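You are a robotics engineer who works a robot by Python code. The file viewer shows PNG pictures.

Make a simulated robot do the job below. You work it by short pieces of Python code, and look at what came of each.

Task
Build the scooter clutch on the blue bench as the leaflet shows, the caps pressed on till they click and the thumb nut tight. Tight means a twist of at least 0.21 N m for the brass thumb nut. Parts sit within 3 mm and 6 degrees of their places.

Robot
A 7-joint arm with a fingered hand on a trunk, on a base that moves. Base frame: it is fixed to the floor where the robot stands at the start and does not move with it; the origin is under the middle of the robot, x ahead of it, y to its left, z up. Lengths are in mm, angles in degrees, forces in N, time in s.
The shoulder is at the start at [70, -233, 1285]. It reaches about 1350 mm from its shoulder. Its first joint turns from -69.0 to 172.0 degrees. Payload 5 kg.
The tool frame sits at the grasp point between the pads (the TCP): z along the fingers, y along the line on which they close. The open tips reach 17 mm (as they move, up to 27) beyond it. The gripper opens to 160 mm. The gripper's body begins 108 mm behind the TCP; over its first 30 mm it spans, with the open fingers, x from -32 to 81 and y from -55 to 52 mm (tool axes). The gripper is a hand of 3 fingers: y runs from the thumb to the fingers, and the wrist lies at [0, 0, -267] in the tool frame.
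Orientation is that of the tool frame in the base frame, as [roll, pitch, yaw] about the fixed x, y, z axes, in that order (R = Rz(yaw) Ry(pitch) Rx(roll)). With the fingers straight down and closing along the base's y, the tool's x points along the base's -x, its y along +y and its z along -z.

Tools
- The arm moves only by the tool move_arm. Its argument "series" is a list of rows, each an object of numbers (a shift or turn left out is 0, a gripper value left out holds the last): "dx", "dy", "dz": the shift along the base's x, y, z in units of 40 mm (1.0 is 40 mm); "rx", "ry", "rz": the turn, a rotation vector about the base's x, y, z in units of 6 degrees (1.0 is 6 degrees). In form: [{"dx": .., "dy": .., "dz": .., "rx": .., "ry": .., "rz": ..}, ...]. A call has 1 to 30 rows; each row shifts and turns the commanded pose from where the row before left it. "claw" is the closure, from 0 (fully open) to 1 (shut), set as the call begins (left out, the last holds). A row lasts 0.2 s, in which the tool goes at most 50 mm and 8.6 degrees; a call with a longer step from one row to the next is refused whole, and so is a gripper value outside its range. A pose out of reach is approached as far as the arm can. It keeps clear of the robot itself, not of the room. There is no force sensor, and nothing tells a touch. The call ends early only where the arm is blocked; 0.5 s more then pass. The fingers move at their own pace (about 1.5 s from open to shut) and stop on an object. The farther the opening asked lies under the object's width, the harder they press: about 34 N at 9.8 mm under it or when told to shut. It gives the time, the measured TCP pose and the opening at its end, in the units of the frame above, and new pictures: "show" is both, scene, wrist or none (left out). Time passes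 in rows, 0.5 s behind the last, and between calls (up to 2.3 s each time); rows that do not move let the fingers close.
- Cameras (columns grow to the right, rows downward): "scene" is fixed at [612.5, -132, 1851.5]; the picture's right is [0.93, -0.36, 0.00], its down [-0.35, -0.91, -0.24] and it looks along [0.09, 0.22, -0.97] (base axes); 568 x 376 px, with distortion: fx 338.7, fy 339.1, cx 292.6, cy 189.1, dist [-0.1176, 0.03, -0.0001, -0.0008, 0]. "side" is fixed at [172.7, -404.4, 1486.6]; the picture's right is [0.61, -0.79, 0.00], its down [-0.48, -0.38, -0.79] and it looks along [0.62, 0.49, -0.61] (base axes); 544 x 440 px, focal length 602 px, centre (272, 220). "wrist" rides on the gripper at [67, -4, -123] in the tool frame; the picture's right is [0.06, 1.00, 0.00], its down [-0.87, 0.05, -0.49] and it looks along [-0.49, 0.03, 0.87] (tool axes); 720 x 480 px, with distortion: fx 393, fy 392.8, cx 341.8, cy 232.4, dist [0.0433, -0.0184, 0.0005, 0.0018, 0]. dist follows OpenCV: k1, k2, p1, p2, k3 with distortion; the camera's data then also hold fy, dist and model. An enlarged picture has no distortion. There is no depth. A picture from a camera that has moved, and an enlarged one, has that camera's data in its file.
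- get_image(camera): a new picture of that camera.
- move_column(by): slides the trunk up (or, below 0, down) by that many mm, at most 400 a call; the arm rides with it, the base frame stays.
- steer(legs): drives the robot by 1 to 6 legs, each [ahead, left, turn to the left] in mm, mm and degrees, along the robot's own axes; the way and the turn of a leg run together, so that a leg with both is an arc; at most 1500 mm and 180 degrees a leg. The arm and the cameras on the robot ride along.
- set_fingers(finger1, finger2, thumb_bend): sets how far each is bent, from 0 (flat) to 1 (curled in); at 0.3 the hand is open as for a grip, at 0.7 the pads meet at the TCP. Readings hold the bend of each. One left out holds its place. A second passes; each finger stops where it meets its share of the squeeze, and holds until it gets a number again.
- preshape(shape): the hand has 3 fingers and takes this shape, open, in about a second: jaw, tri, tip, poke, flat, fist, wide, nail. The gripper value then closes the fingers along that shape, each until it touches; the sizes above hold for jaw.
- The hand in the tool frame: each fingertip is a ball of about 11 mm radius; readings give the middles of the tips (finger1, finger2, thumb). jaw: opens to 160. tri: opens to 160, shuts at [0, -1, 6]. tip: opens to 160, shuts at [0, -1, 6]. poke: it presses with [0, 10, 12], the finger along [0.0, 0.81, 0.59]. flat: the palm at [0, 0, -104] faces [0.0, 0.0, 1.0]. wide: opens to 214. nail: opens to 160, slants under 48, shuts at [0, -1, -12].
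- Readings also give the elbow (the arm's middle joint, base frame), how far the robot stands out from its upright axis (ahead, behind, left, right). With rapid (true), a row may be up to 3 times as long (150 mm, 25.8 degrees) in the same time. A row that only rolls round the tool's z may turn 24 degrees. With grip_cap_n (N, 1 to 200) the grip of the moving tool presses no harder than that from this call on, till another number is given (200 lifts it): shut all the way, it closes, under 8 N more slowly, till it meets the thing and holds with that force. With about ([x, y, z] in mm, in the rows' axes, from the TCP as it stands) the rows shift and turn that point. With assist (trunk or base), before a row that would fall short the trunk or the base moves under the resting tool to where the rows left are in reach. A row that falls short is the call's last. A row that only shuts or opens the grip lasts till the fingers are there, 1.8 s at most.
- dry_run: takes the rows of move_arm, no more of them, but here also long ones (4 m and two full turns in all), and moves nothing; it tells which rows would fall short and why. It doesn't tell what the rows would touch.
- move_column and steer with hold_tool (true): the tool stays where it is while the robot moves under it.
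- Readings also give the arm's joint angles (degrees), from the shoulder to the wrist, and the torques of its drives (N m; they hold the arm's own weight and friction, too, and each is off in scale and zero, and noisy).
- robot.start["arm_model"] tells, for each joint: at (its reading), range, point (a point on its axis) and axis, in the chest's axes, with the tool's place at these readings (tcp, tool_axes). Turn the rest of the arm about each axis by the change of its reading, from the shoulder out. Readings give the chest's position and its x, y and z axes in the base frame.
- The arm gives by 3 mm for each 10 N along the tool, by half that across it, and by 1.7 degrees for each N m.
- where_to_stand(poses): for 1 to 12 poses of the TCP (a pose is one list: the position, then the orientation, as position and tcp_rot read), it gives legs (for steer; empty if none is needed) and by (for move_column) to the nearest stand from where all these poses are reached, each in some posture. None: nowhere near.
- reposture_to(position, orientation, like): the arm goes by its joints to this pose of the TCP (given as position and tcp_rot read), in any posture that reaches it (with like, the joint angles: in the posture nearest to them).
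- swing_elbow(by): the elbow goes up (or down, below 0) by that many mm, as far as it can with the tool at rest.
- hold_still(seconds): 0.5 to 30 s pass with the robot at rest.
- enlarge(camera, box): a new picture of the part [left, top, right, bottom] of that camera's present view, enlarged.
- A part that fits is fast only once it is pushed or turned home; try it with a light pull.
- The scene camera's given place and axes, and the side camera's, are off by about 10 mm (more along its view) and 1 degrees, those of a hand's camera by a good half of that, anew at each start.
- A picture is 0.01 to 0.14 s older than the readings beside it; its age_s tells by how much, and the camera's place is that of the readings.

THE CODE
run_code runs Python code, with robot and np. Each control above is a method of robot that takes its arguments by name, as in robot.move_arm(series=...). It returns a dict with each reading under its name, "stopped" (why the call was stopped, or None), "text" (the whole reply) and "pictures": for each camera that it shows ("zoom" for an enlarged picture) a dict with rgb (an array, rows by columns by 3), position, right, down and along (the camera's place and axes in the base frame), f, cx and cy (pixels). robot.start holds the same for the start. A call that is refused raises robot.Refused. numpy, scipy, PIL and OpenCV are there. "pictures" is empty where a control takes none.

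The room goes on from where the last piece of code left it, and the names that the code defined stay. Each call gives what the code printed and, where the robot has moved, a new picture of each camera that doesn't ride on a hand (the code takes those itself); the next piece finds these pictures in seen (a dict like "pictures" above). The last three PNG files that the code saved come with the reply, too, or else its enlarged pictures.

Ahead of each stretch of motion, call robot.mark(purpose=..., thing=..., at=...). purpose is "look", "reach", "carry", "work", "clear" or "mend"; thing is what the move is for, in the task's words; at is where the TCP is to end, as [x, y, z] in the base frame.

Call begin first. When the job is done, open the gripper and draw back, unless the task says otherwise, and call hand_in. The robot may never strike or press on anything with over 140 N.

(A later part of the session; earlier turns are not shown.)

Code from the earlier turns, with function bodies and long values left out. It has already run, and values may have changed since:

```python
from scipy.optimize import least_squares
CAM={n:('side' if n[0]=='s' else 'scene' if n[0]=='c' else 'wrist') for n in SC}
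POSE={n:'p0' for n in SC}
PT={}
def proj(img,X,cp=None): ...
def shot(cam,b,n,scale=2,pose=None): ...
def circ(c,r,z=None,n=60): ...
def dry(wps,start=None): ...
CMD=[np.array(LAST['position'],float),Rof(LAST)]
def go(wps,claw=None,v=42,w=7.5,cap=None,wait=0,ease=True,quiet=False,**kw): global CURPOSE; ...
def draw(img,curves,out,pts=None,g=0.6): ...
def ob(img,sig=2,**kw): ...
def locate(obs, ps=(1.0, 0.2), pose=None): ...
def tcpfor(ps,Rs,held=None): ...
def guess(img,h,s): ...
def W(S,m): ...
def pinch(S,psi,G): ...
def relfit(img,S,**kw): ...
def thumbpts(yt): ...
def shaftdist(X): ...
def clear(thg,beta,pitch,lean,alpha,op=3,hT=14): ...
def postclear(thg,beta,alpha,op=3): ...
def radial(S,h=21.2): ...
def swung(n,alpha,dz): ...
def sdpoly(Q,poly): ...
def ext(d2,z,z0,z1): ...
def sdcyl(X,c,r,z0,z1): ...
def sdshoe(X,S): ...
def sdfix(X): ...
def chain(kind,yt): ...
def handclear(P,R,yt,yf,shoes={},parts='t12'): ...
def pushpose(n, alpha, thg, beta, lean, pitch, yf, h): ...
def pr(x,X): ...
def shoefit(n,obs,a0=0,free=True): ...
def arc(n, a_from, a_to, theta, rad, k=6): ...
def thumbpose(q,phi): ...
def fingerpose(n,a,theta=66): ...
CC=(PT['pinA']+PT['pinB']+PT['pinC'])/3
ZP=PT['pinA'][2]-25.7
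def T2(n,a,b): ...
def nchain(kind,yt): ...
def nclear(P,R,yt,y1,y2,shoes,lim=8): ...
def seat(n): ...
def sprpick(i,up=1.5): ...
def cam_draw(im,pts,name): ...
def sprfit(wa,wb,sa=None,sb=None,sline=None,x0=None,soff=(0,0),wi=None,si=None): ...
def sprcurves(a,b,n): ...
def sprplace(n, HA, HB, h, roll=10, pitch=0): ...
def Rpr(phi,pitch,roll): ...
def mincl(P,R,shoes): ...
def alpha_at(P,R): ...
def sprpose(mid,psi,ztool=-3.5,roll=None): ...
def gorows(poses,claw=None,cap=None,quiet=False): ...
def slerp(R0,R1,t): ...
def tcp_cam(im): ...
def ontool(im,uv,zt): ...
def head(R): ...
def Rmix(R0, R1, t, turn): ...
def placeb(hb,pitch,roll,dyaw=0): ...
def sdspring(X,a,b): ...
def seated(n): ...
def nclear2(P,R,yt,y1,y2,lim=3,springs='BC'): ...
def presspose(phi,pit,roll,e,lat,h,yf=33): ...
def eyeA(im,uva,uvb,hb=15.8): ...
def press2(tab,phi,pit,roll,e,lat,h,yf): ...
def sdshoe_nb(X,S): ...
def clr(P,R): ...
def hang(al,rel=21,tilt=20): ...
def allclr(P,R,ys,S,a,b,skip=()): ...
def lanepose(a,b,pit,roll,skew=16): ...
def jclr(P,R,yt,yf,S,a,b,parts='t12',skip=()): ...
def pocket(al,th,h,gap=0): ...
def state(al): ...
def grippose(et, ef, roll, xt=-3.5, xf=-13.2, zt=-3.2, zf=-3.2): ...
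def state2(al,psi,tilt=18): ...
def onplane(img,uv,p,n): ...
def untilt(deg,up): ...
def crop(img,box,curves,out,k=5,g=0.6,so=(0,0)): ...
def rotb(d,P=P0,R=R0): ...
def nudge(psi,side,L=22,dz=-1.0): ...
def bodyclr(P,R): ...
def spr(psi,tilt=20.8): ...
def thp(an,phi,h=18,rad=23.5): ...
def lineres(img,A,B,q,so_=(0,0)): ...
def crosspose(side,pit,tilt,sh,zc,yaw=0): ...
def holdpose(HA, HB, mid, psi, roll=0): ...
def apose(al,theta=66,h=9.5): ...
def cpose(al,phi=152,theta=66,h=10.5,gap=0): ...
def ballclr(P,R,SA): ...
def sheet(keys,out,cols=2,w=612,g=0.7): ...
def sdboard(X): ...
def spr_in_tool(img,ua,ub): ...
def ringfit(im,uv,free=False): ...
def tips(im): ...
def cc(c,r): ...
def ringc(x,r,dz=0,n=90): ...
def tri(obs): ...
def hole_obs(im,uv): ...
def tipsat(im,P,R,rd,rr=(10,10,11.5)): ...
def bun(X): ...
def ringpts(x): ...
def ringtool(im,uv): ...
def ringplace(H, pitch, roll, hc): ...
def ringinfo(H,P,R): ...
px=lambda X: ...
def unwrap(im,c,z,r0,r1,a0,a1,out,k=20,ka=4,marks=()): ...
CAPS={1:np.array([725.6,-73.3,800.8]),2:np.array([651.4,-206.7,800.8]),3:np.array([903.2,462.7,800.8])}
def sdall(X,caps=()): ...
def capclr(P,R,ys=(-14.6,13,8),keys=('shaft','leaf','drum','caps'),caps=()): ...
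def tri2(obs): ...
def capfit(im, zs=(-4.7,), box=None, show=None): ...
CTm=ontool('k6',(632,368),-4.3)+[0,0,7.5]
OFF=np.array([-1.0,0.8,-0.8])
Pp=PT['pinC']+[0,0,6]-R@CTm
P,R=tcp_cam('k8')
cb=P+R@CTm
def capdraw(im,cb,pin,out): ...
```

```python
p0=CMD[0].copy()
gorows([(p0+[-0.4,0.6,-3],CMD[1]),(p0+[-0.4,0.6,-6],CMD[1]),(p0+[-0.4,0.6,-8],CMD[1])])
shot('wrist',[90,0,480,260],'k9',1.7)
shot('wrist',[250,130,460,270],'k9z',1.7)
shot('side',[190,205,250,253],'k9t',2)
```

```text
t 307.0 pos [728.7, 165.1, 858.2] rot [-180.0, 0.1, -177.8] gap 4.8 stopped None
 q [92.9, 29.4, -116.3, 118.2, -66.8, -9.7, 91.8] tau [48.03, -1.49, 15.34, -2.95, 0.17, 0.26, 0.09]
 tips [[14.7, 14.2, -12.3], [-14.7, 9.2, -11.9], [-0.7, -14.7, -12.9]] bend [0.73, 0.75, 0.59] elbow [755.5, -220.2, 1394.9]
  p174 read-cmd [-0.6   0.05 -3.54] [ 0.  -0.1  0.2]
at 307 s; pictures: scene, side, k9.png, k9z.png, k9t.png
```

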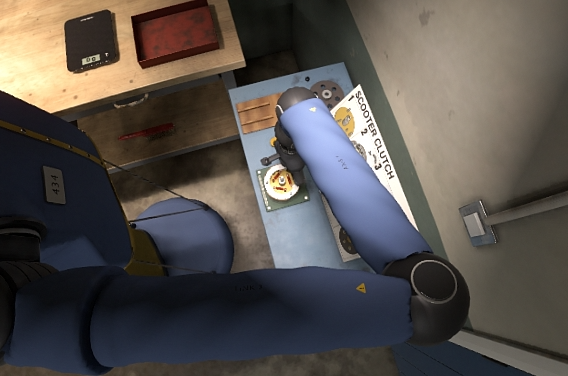

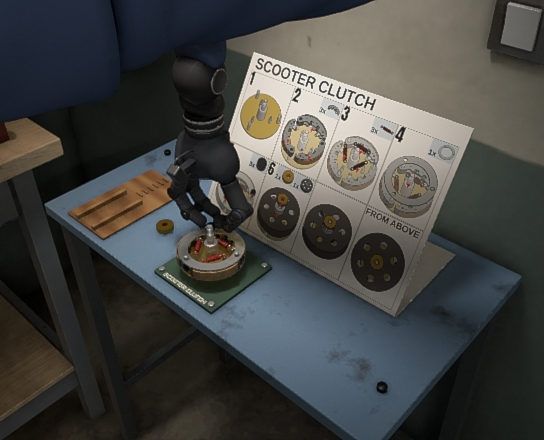

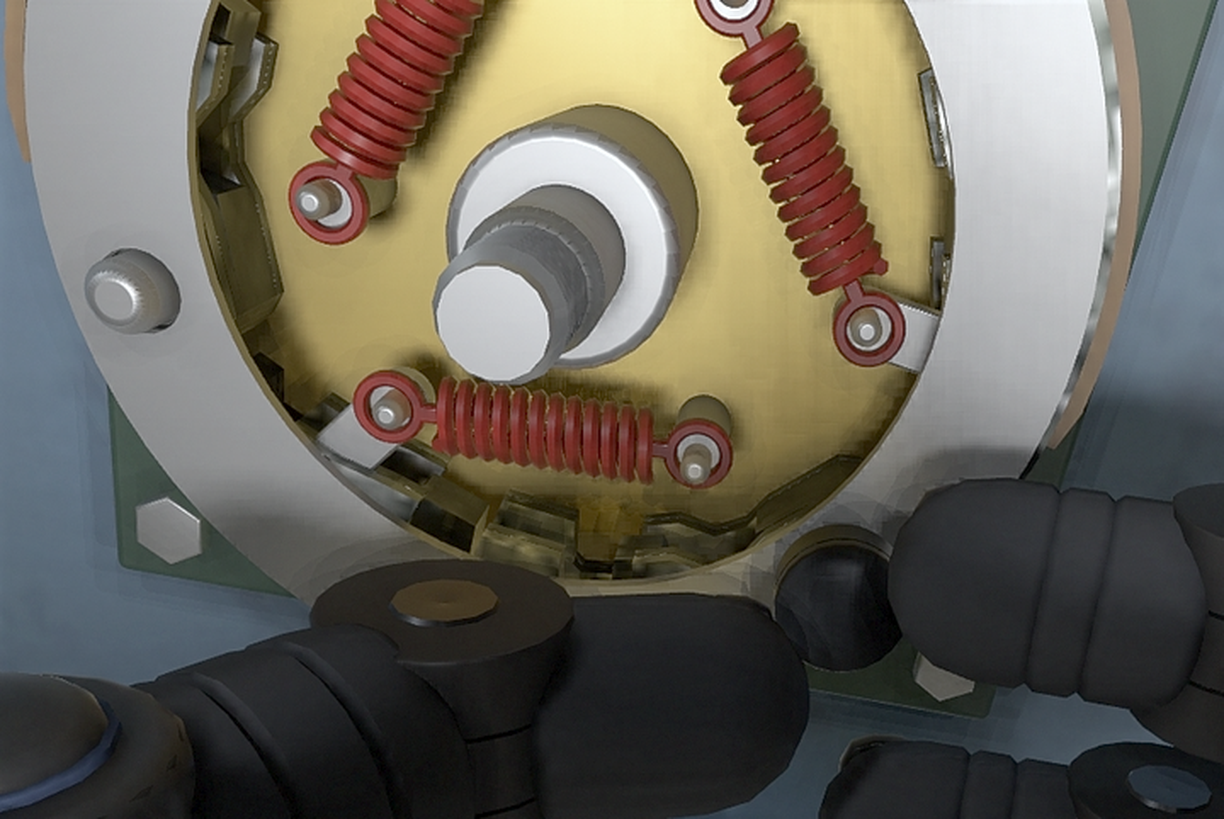

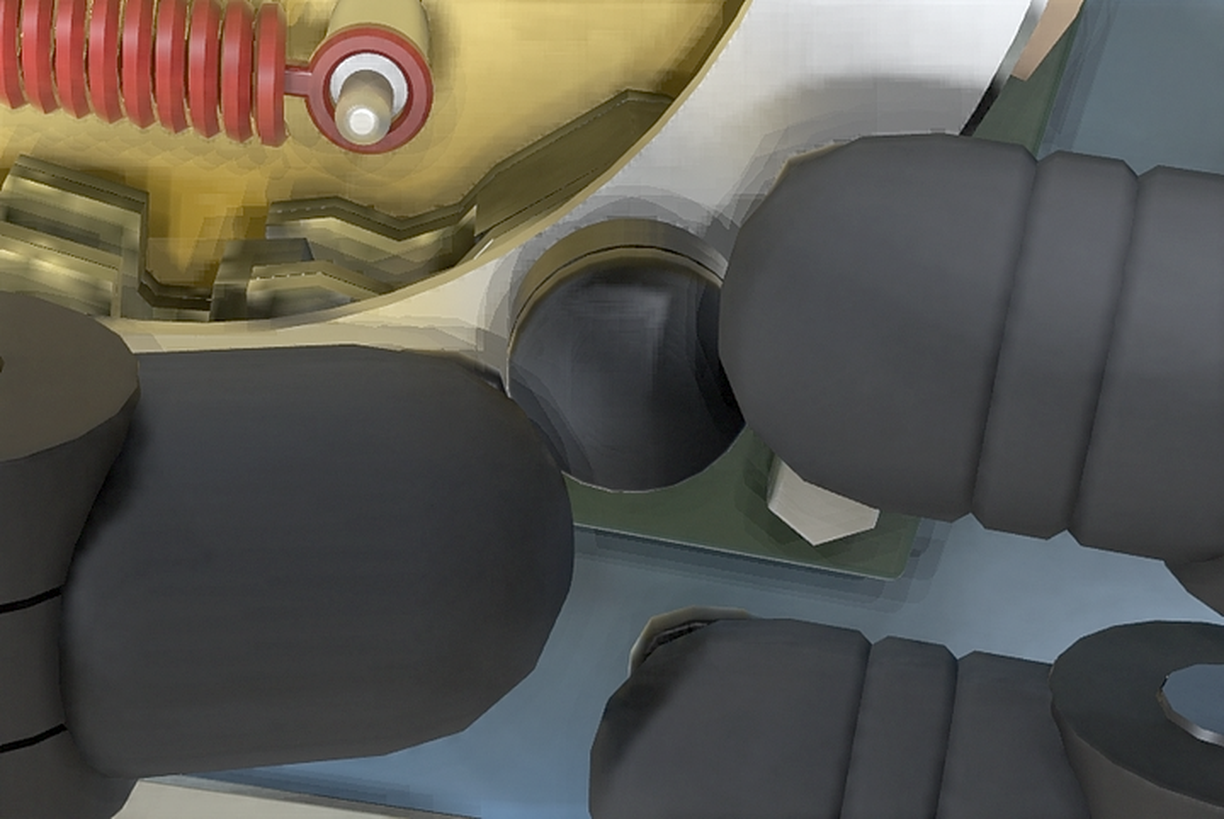

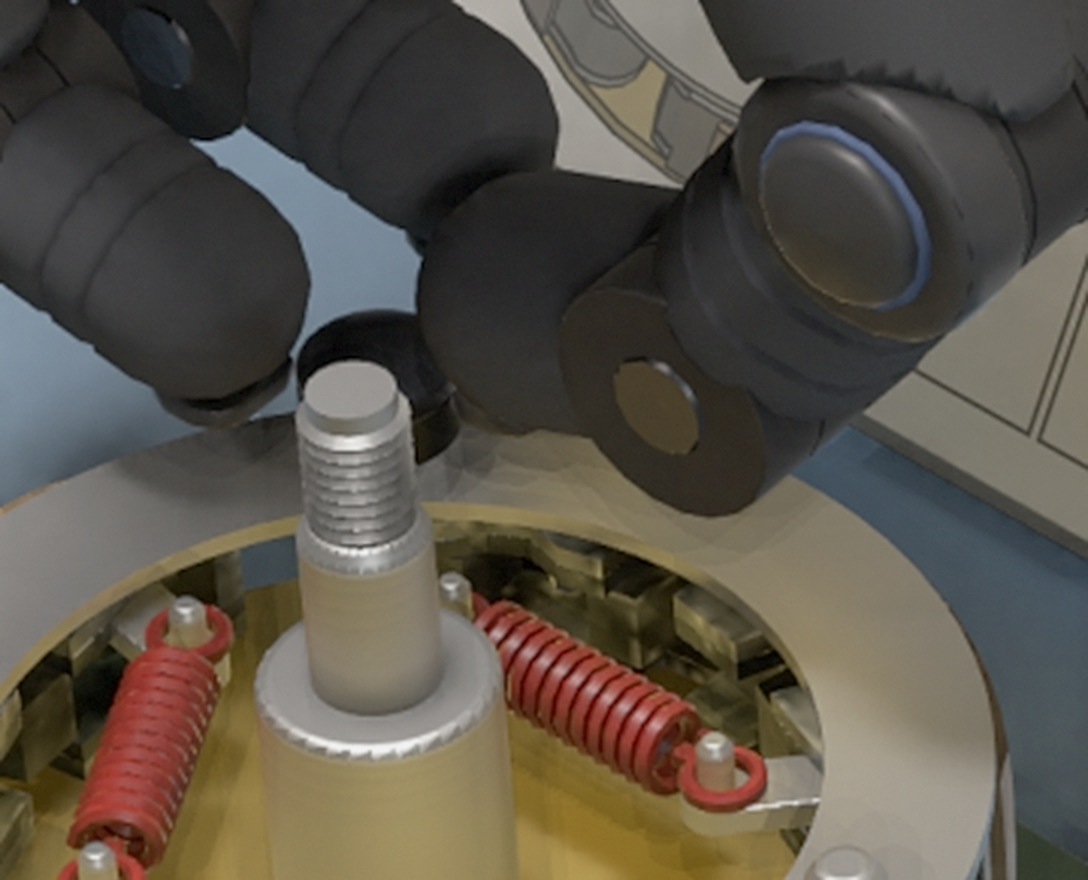

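```python
locate(ob('k9',1.5,pinB=(112,298),shaft=(493,323),postB=(309,203),postC=(694,471))+ob('k9',3,boltSE=(166,531)))
P,R=tcp_cam('k9'); print(P)
# cap model fitted to wrist silhouettes: bottom near arc, top far arc
def capfitw(im,vtop,vbot,uc,zrim):
    P,R=tcp_cam(im)
    def f(x):
        c=P+R@np.array([x[0],x[1],zrim]); a=proj(im,circ(c-[0,0,7.5],7.45,n=180)); b=proj(im,circ(c,7.35,n=180))
        return [a[:,1].min()-vtop,b[:,1].max()-vbot,(b[:,0].min()+b[:,0].max())/2-uc]
    s=least_squares(f,[7.5,0]); return np.array([*s.x,zrim+7.5]),s.fun
for z in (-5.3,-4.3):
    c,res=capfitw('k9z',220,493,634,z); print(c,res,'cap-pin',P+R@c-PT['pinC'],'over ring',(P+R@c)[2]-ZP-20.2)
capdraw('k9t',P+R@c,PT['pinC'],'v2.png')
```

```text
locate [-0.08  0.31 -0.39 -0.02  0.07  0.03] res [ 0.07  0.58  0.11  0.1  -0.08 -0.46 -0.15 -0.21  0.1  -0.31]
true-cmd (array([-0.69,  0.36, -3.93]), array([-0.02, -0.03,  0.23]))
[728.21 164.62 859.59]
[6.99 0.23 2.2 ] [-1.38  1.47  0.  ] cap-pin [ 0.19 -0.58 -2.35] over ring 3.165107141076465
[6.57 0.31 3.2 ] [-0.34  0.37  0.  ] cap-pin [ 0.61 -0.48 -3.35] over ring 2.1653085632902282
at 307 s; pictures: v2.png
```

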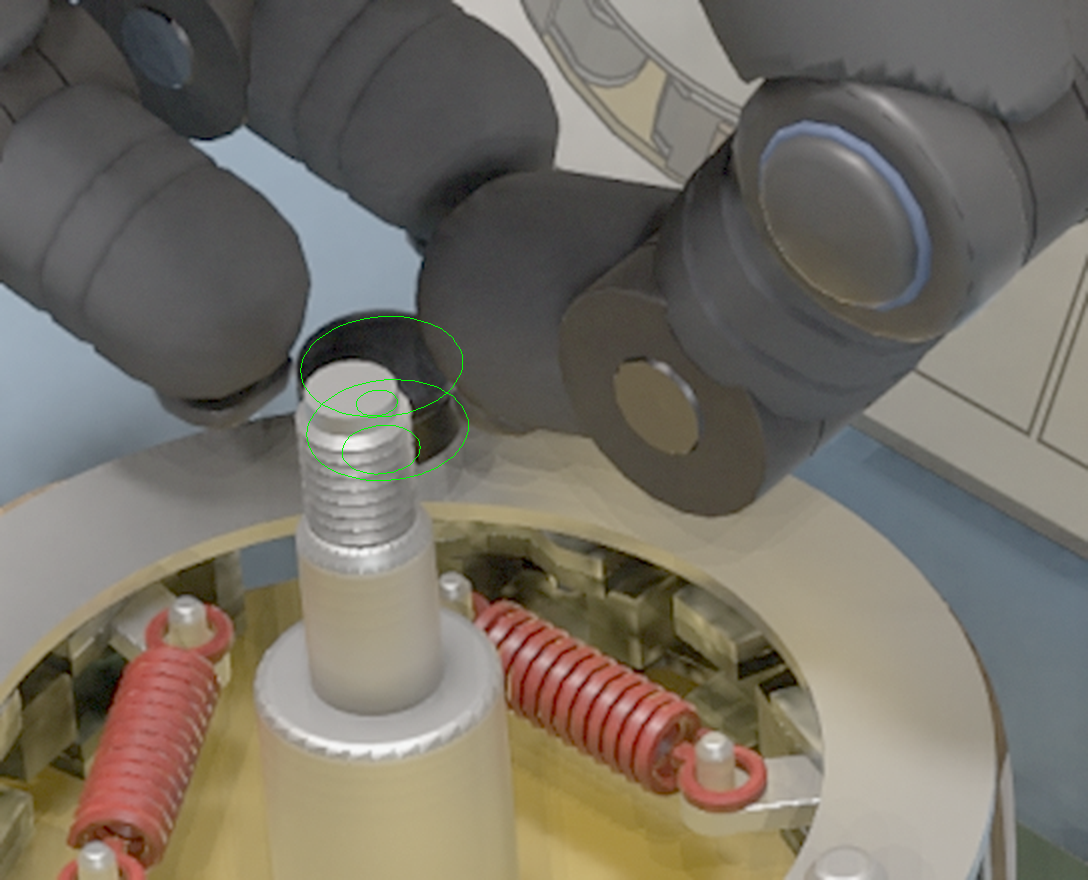

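```python
robot.mark(purpose='work',thing='cap',at=[728.2,164.9,855.5])
p0=CMD[0].copy()
gorows([(p0+[0,0.3,-1.5],CMD[1]),(p0+[0,0.3,-3.2],CMD[1]),(p0+[0,0.3,-4.5],CMD[1])],cap=10)
shot('wrist',[90,0,480,260],'k10',1.7)
shot('wrist',[250,130,460,270],'k10z',1.7)
shot('side',[190,205,250,253],'k10t',2)
```

```text
t 307.8 pos [729.2, 166.7, 857.5] rot [-180.0, 0.1, -177.7] gap 2.9 stopped None
 q [92.7, 29.3, -116.3, 118.0, -66.7, -9.8, 91.7] tau [44.45, -2.0, 14.37, -4.12, 0.61, 0.02, 0.1]
 tips [[14.7, 14.2, -12.3], [-14.9, 6.2, -13.8], [-0.7, -14.7, -12.9]] bend [0.73, 0.77, 0.6] elbow [754.3, -217.9, 1392.7]
  p175 read-cmd [-0.1   1.35  0.26] [ 0.  -0.1  0.3]
at 308 s; pictures: scene, side, k10.png, k10z.png, k10t.png
```

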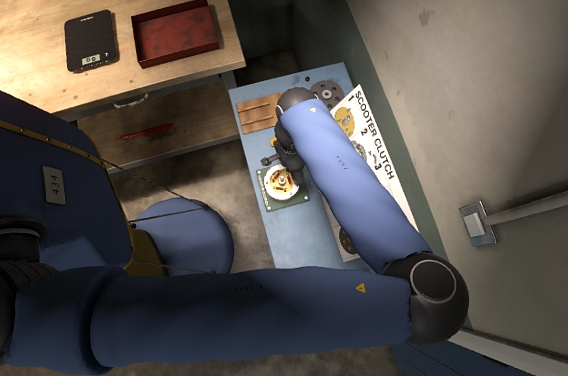

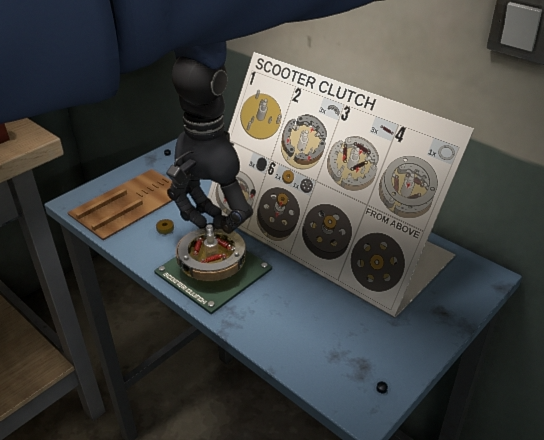

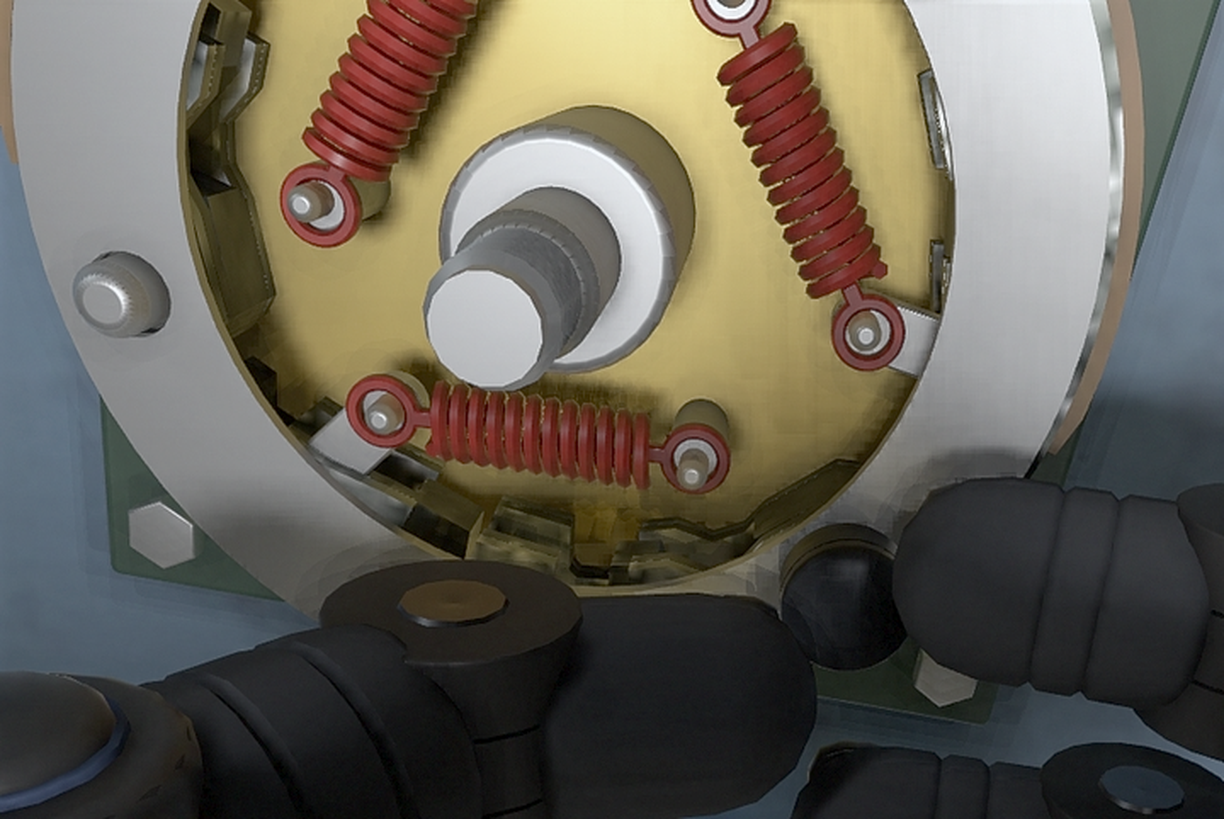

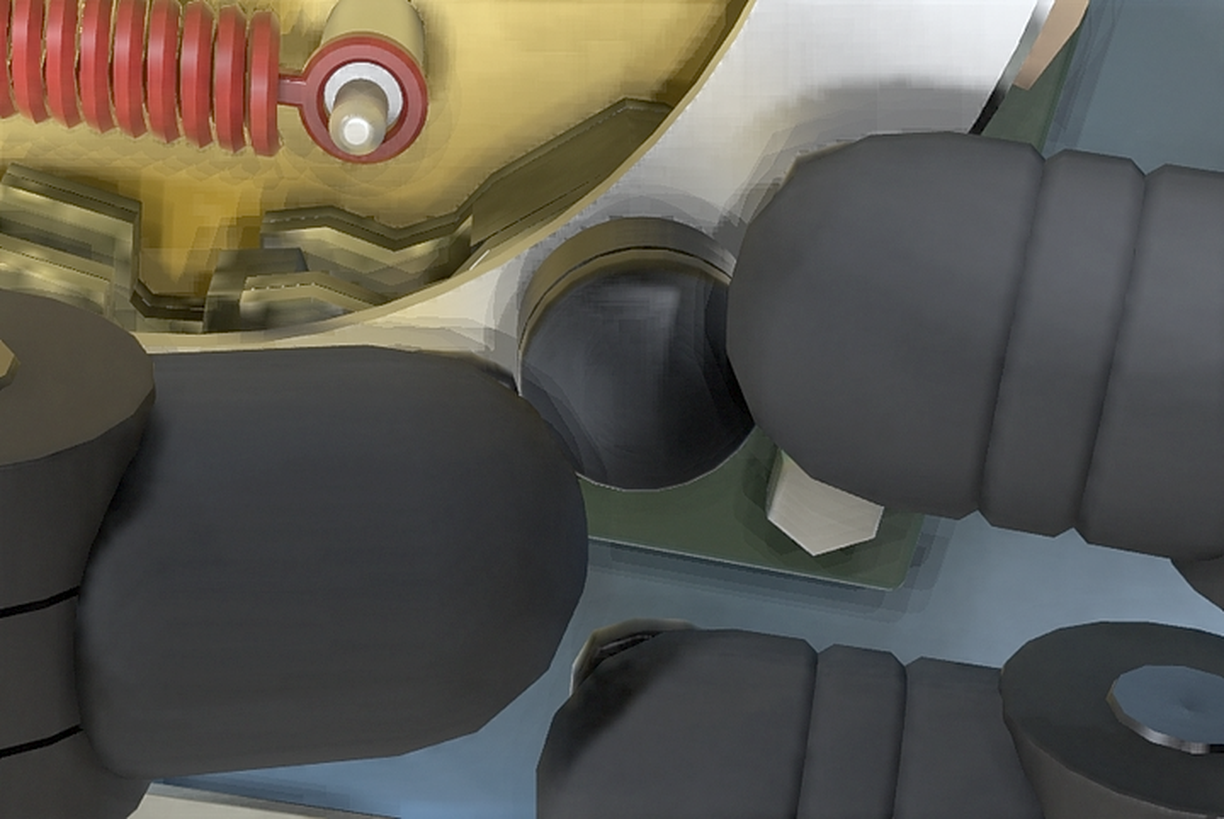

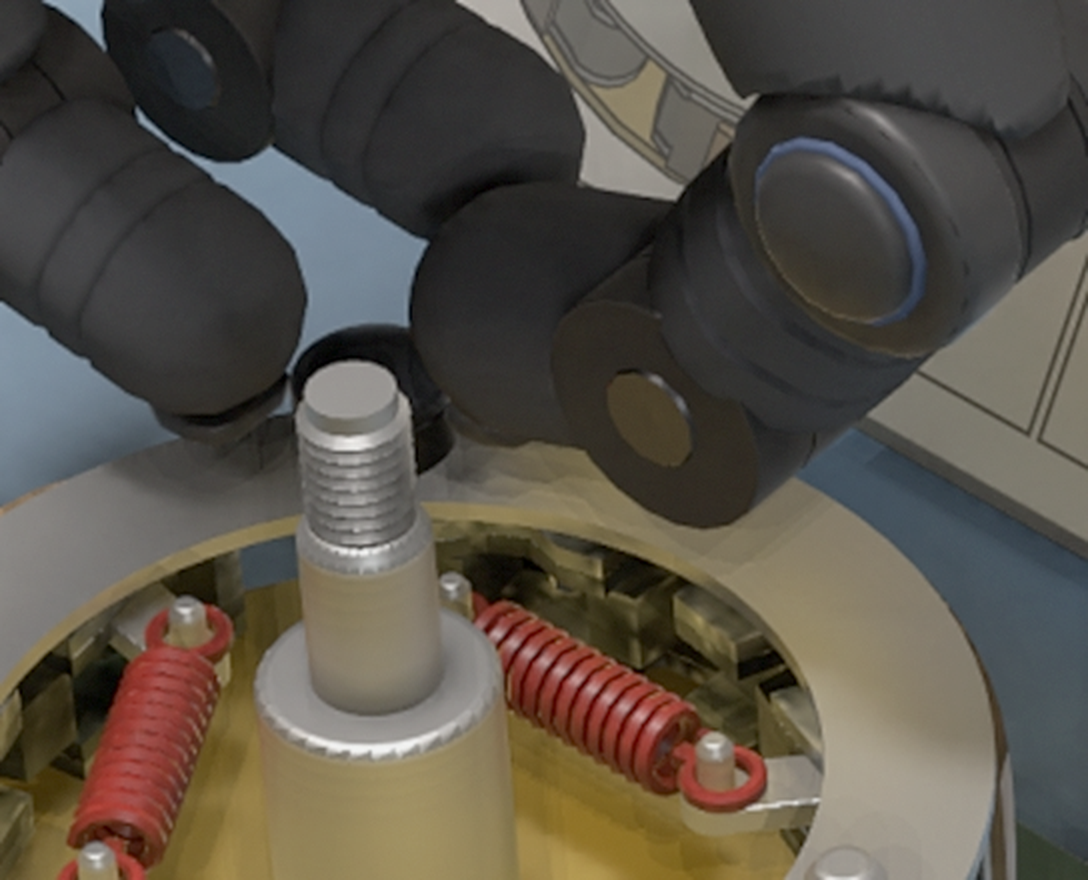

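```python
locate(ob('k10',1.5,pinB=(101,302),shaft=(485,329),postB=(301,206),postC=(691,477))+ob('k10',3,boltSE=(159,535)))
P,R=tcp_cam('k10'); print(P,CMD[0])
for z in (-5.3,-4.3):
    c,res=capfitw('k10z',217,490,645,z); print(c,res,'cap-pin',P+R@c-PT['pinC'],'over ring',(P+R@c)[2]-ZP-20.2)
cs=lambda h:[circ([*PT['pinC'][:2],ZP+h],7.45),circ([*PT['pinC'][:2],ZP+h+7.5],7.35)]
crop('k10t',(250,280,510,500),[(c_,(0,255,0)) for c_ in cs(20.2)]+[(circ(PT['shaft'],4.3),(255,0,255)),(circ([CC[0],CC[1],ZP+20.2],38.5,n=200),(255,0,255))],'v1.png',k=4,g=.45)
print([n for n in POSE if CAM[n]=='side' and POSE[n]=='p0'])
```

```text
locate [-0.32 -0.85 -0.3   0.06  0.11 -0.02] res [ 0.21  0.29 -0.11  0.28 -0.01 -0.68 -0.2  -0.05  0.09 -0.19]
true-cmd (array([-0.43,  0.49, -0.04]), array([0.06, 0.01, 0.28]))
[728.06 165.09 857.7 ] [729.3  165.35 857.24]
[7.26 0.64 2.2 ] [-1.49  1.6   0.  ] cap-pin [-0.25  0.29 -4.24] over ring 1.2781263136413834
[6.84 0.72 3.2 ] [-0.46  0.49  0.  ] cap-pin [ 0.17  0.39 -5.24] over ring 0.2781738310801991
['sbase', 'sboard', 'sshoes', 'sshoe3', 'sdrum', 'sleaf', 'sshoe2', 'sspr', 'fside']
at 308 s; pictures: v1.png
```

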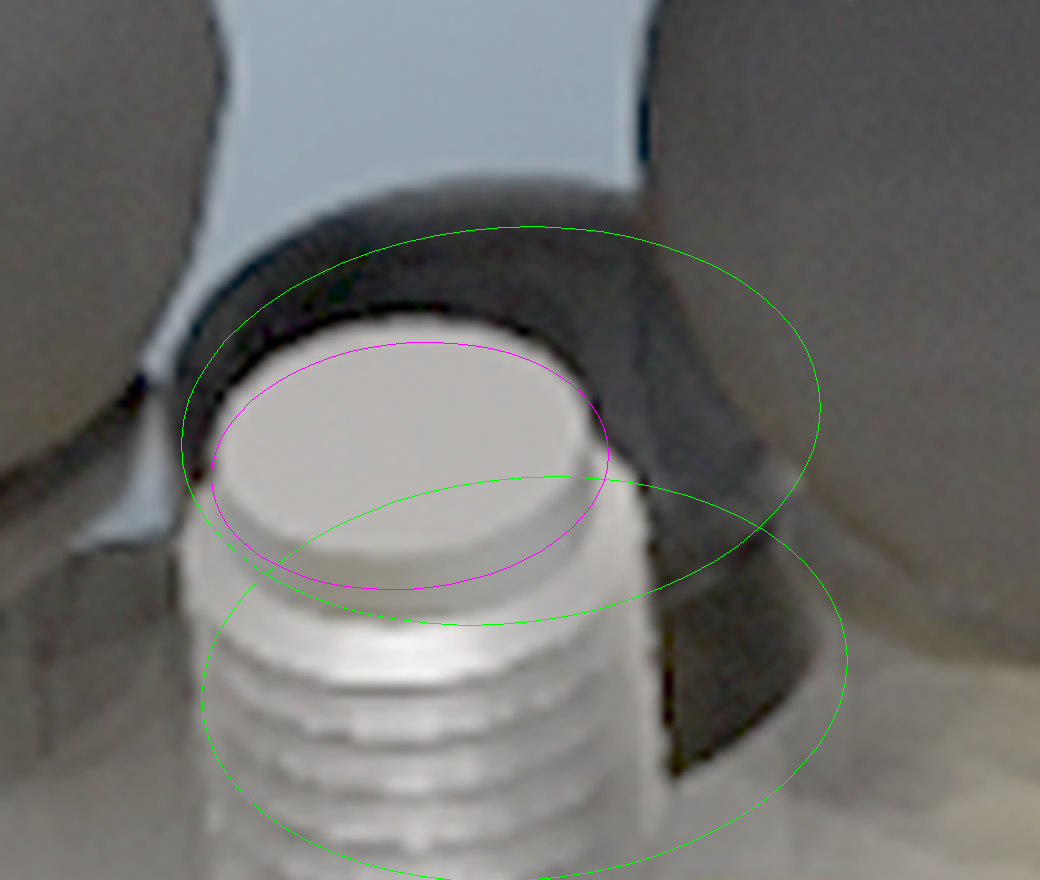

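```python
p0=CMD[0].copy()
gorows([(p0+[0,0,-2],CMD[1]),(p0+[0,0,-4],CMD[1])],cap=16)
shot('wrist',[90,0,480,260],'k11',1.7)
shot('wrist',[250,130,460,270],'k11z',1.7)
shot('side',[190,205,250,253],'k11t',2)
```

```text
t 308.3 pos [728.5, 165.0, 856.7] rot [179.9, 0.2, -177.7] gap 2.2 stopped None
 q [92.5, 29.4, -116.3, 117.8, -66.7, -9.8, 91.4] tau [41.79, -1.67, 12.43, -4.76, 0.81, -0.29, 0.05]
 tips [[14.9, 15.3, -11.8], [-15.7, 3.5, -15.4], [0.2, -13.8, -14.3]] bend [0.73, 0.77, 0.6] elbow [752.3, -220.3, 1389.6]
  p176 read-cmd [-0.8  -0.35  3.46] [ 0.11 -0.2   0.3 ]
at 308 s; pictures: scene, side, k11.png, k11z.png, k11t.png
```

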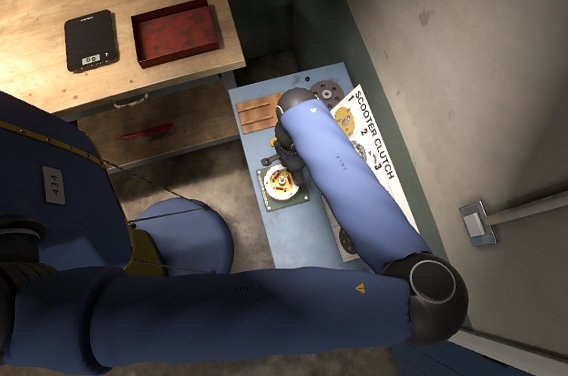

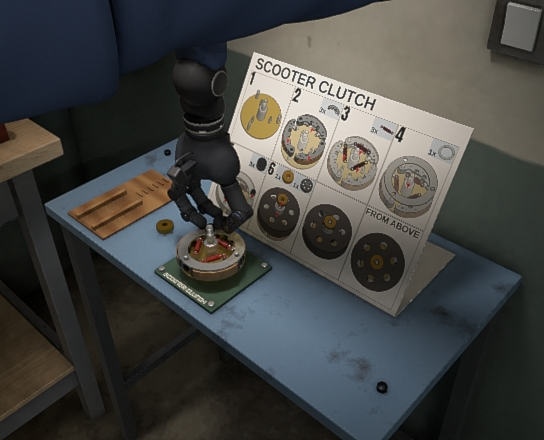

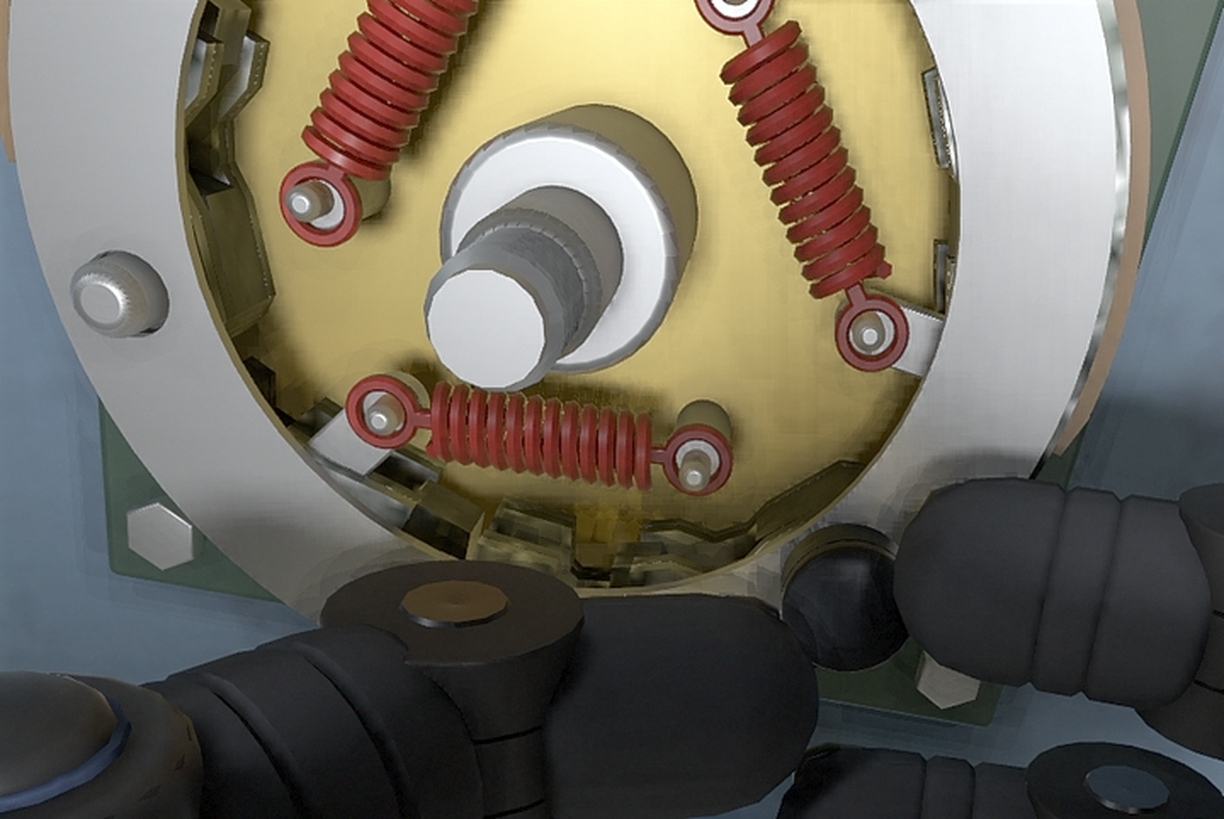

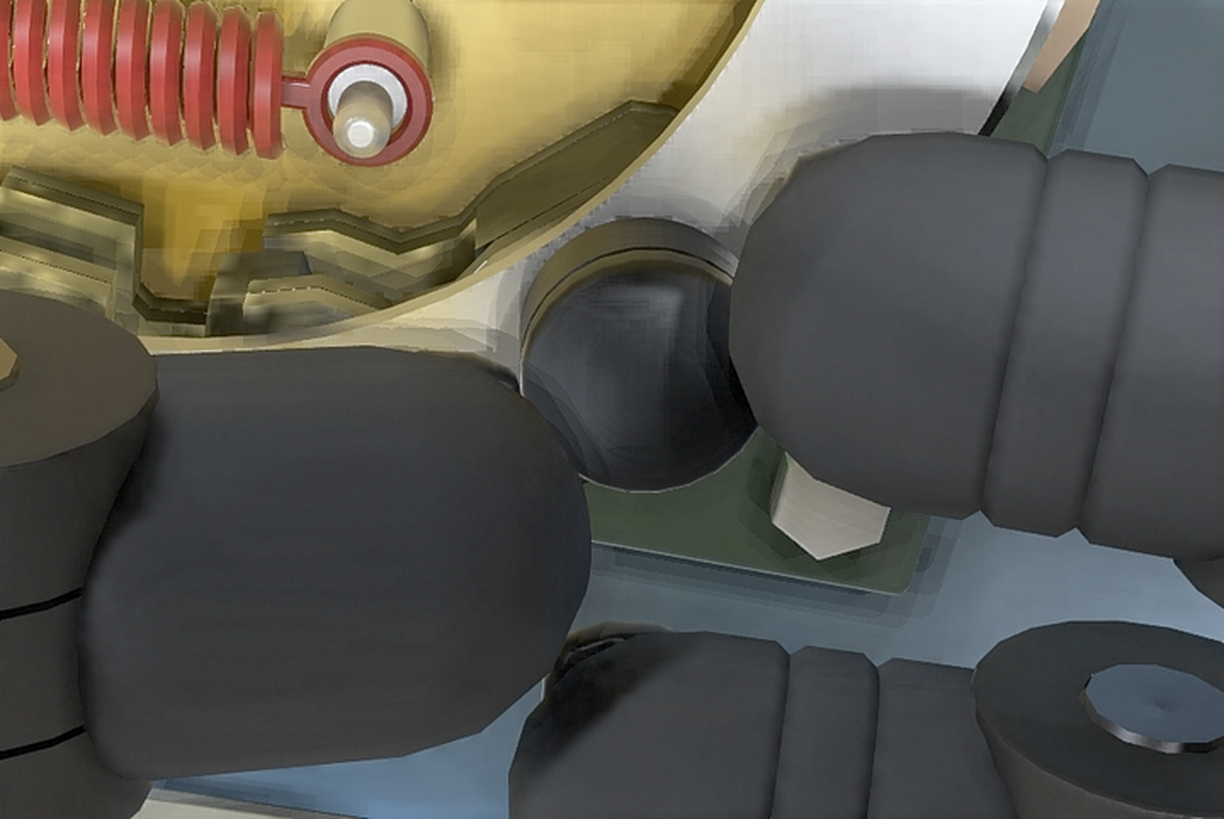

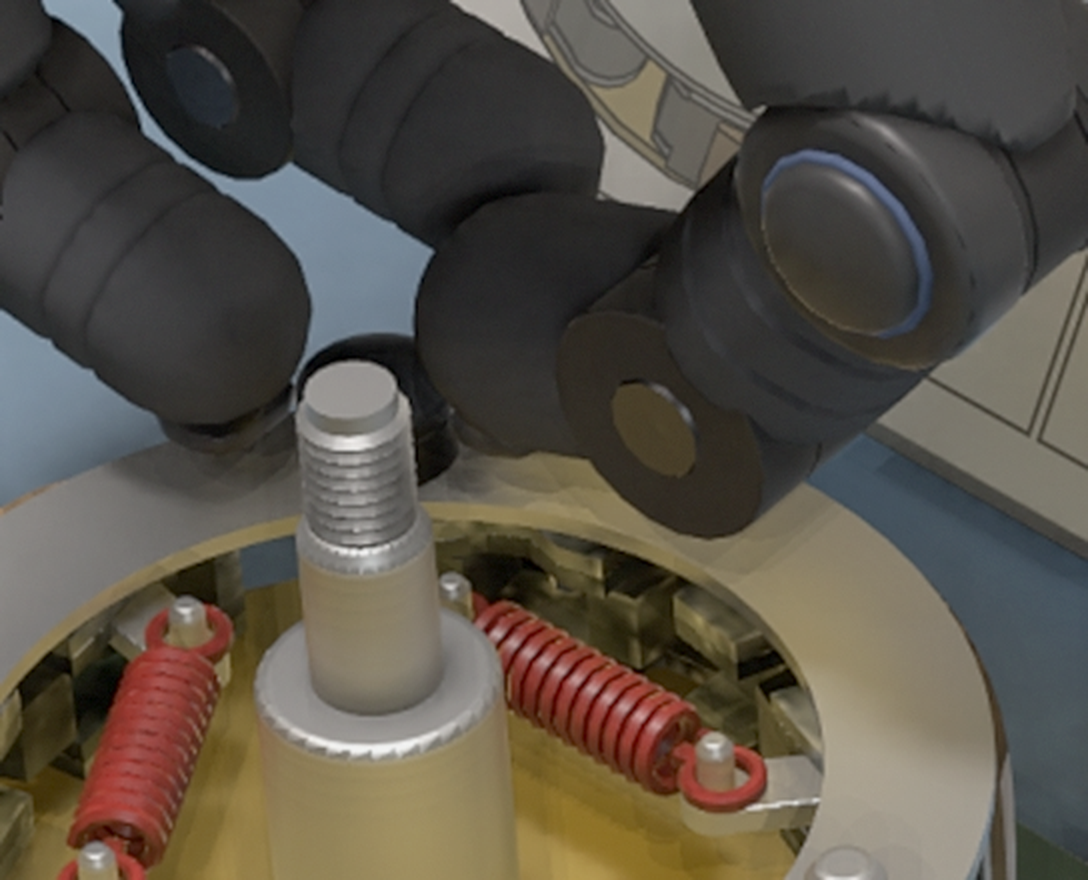

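```python
p0=CMD[0].copy()
gorows([(p0+[0,0,3],CMD[1]),(p0+[0,0,5.5],CMD[1]),(p0+[0,0,7.5],CMD[1])],cap=3)
shot('wrist',[250,130,460,270],'k12z',1.7)
shot('side',[190,205,250,253],'k12t',2)
```

```text
t 309.3 pos [726.9, 167.1, 858.6] rot [180.0, 0.2, -177.8] gap 1.8 stopped None
 q [92.7, 29.3, -116.1, 118.1, -66.9, -9.8, 91.9] tau [47.89, -2.63, 17.02, -1.74, 0.77, 0.55, 0.07]
 tips [[14.7, 12.8, -11.5], [-14.5, 7.7, -12.1], [0.5, -14.8, -11.7]] bend [0.73, 0.75, 0.6] elbow [751.9, -219.6, 1391.4]
  p177 read-cmd [-2.4   1.75 -2.14] [ 0.01 -0.2   0.2 ]
at 309 s; pictures: scene, side, k12z.png, k12t.png
```

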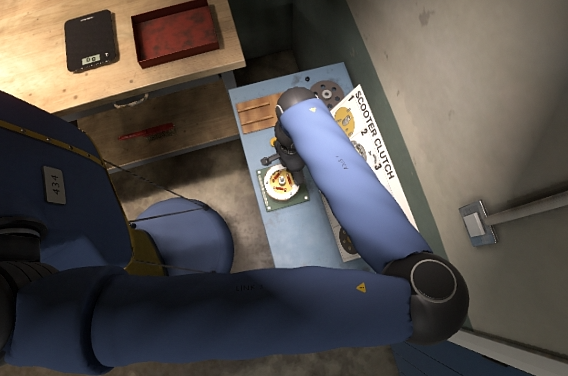

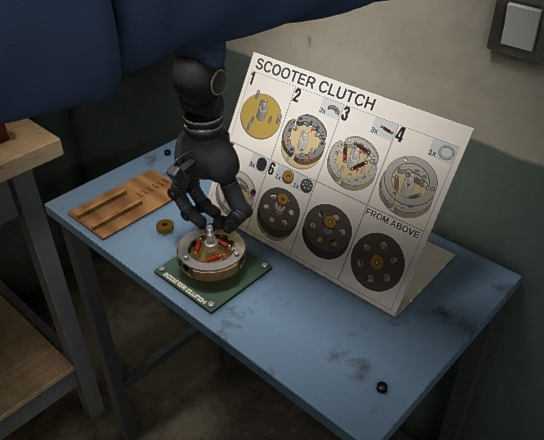

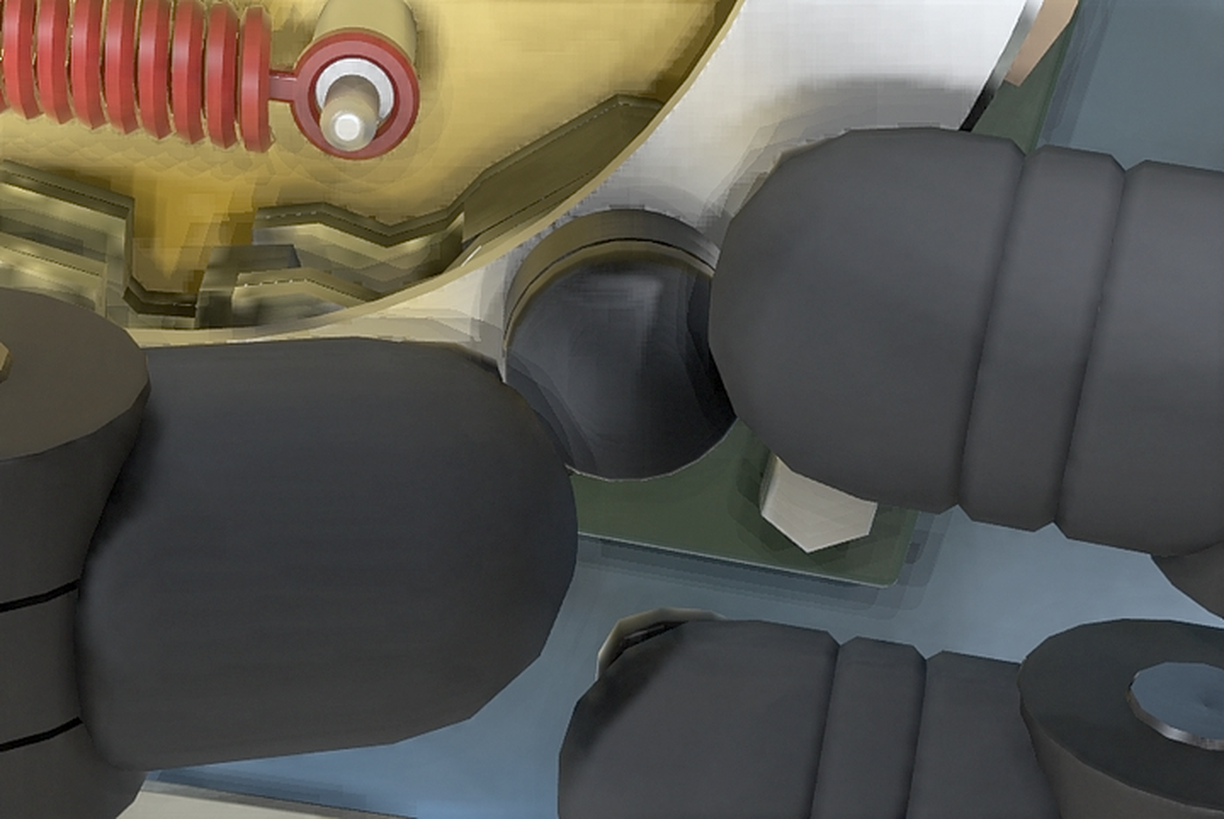

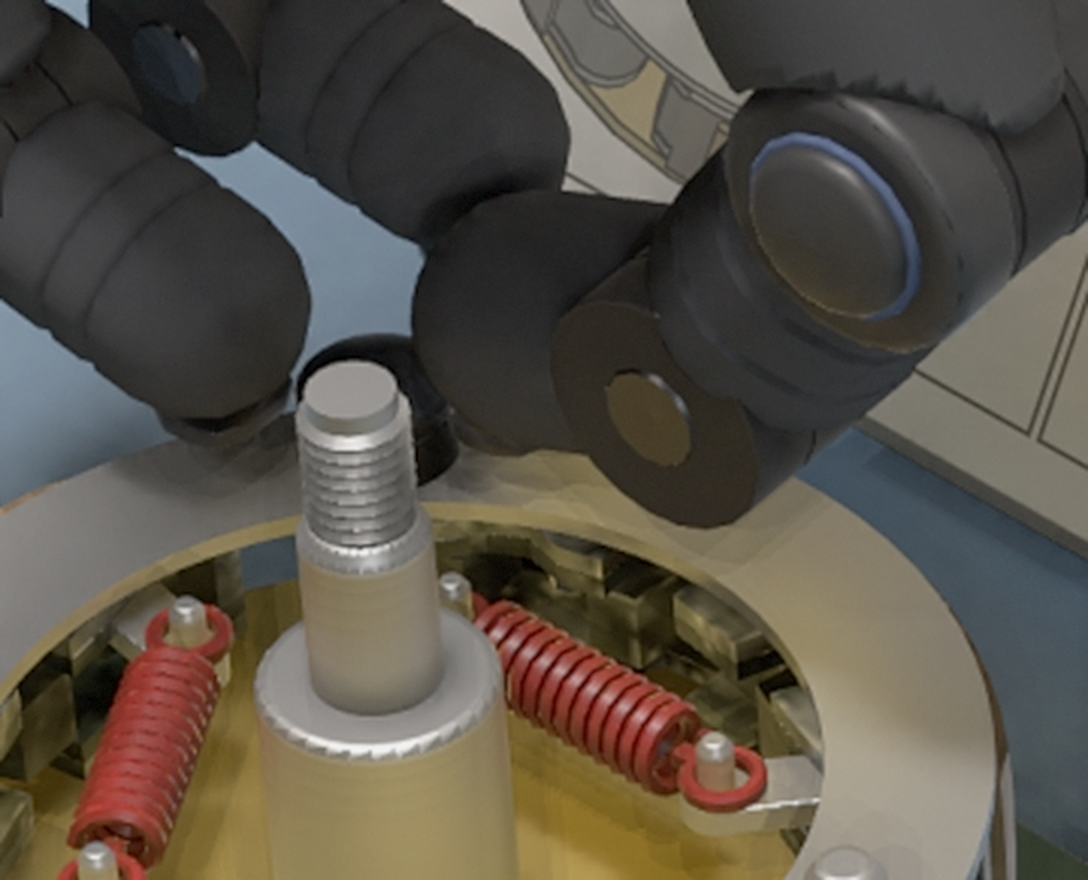

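```python
R=CMD[1]; CT=np.array([7.2,-0.1,3.0])
Pg=CAPS[2]+[-0.6,0,0.3]-R@CT; OFF=np.array([-2.0,1.0,-1.5]); Ph=Pg-OFF+[0,0,10]; print(Pg)
wps=[((733,163,876),R),((738,130,886),R),((738,50,886),R),((715,-60,868),R),((672,-180,832),R),(Ph+[1,3,6],R),(Ph,R)]
dry(wps)
```

```text
[ 657.99 -206.35  804.1 ]
every row is in reach
fingertips at the last pose, as now bent (base frame): [[643.0, -194.0, 825.0], [673.0, -198.0, 827.0], [659.0, -221.0, 826.0]]
at 309 s; pictures: scene, side
```

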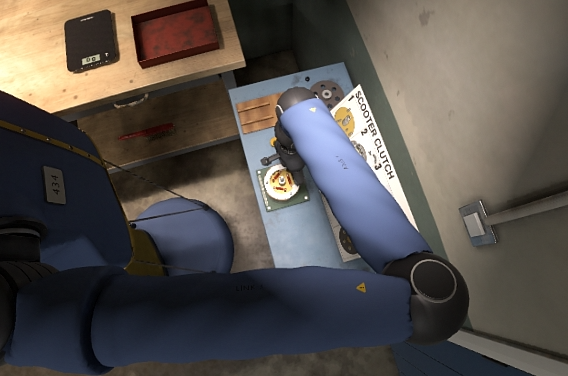

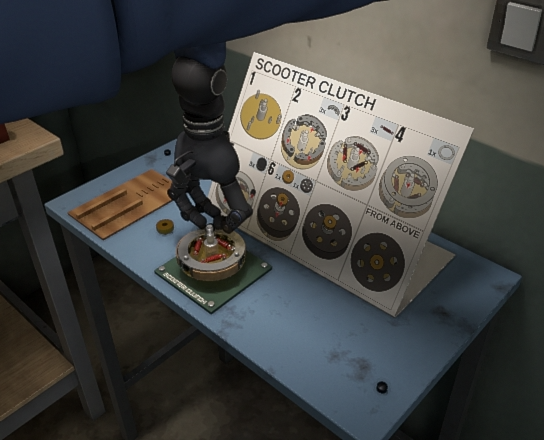

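```python
robot.mark(purpose='clear',thing='cap',at=[730,165,872])
p0=CMD[0].copy()
gorows([(p0,R),(p0+[0,0,3],R),(p0+[1,0,13],R)],claw=1-22/160,cap=200,quiet=True)
shot('wrist',[250,130,460,270],'k13z',1.7)
robot.mark(purpose='reach',thing='cap',at=[float(v) for v in Pg])
go([((737,135,886),R)]+wps[2:],v=42)
shot('wrist',[250,130,460,270],'m1',1.7)
shot('side',[352,355,412,403],'m1t',2)
```

```text
p178 read-cmd [-1.8   0.35 -1.44] [ 0.11 -0.3   0.2 ]
t 314.2 pos [658.9, -207.0, 814.5] rot [180.0, 0.2, -177.8] gap 21.8 stopped None
 q [91.5, 73.3, -123.2, 125.4, -63.0, -17.8, 53.3] tau [26.33, -0.88, 14.01, -1.01, 0.05, 0.26, 0.11]
 tips [[14.8, 22.1, -12.2], [-14.9, 21.2, -12.0], [0.3, -23.0, -12.6]] bend [0.7, 0.7, 0.55] elbow [480.1, -541.9, 1370.0]
  p179 read-cmd [-1.09  0.35 -1.1 ] [ 0.01 -0.2   0.2 ]
at 314 s; pictures: scene, side, k13z.png, m1.png, m1t.png
```

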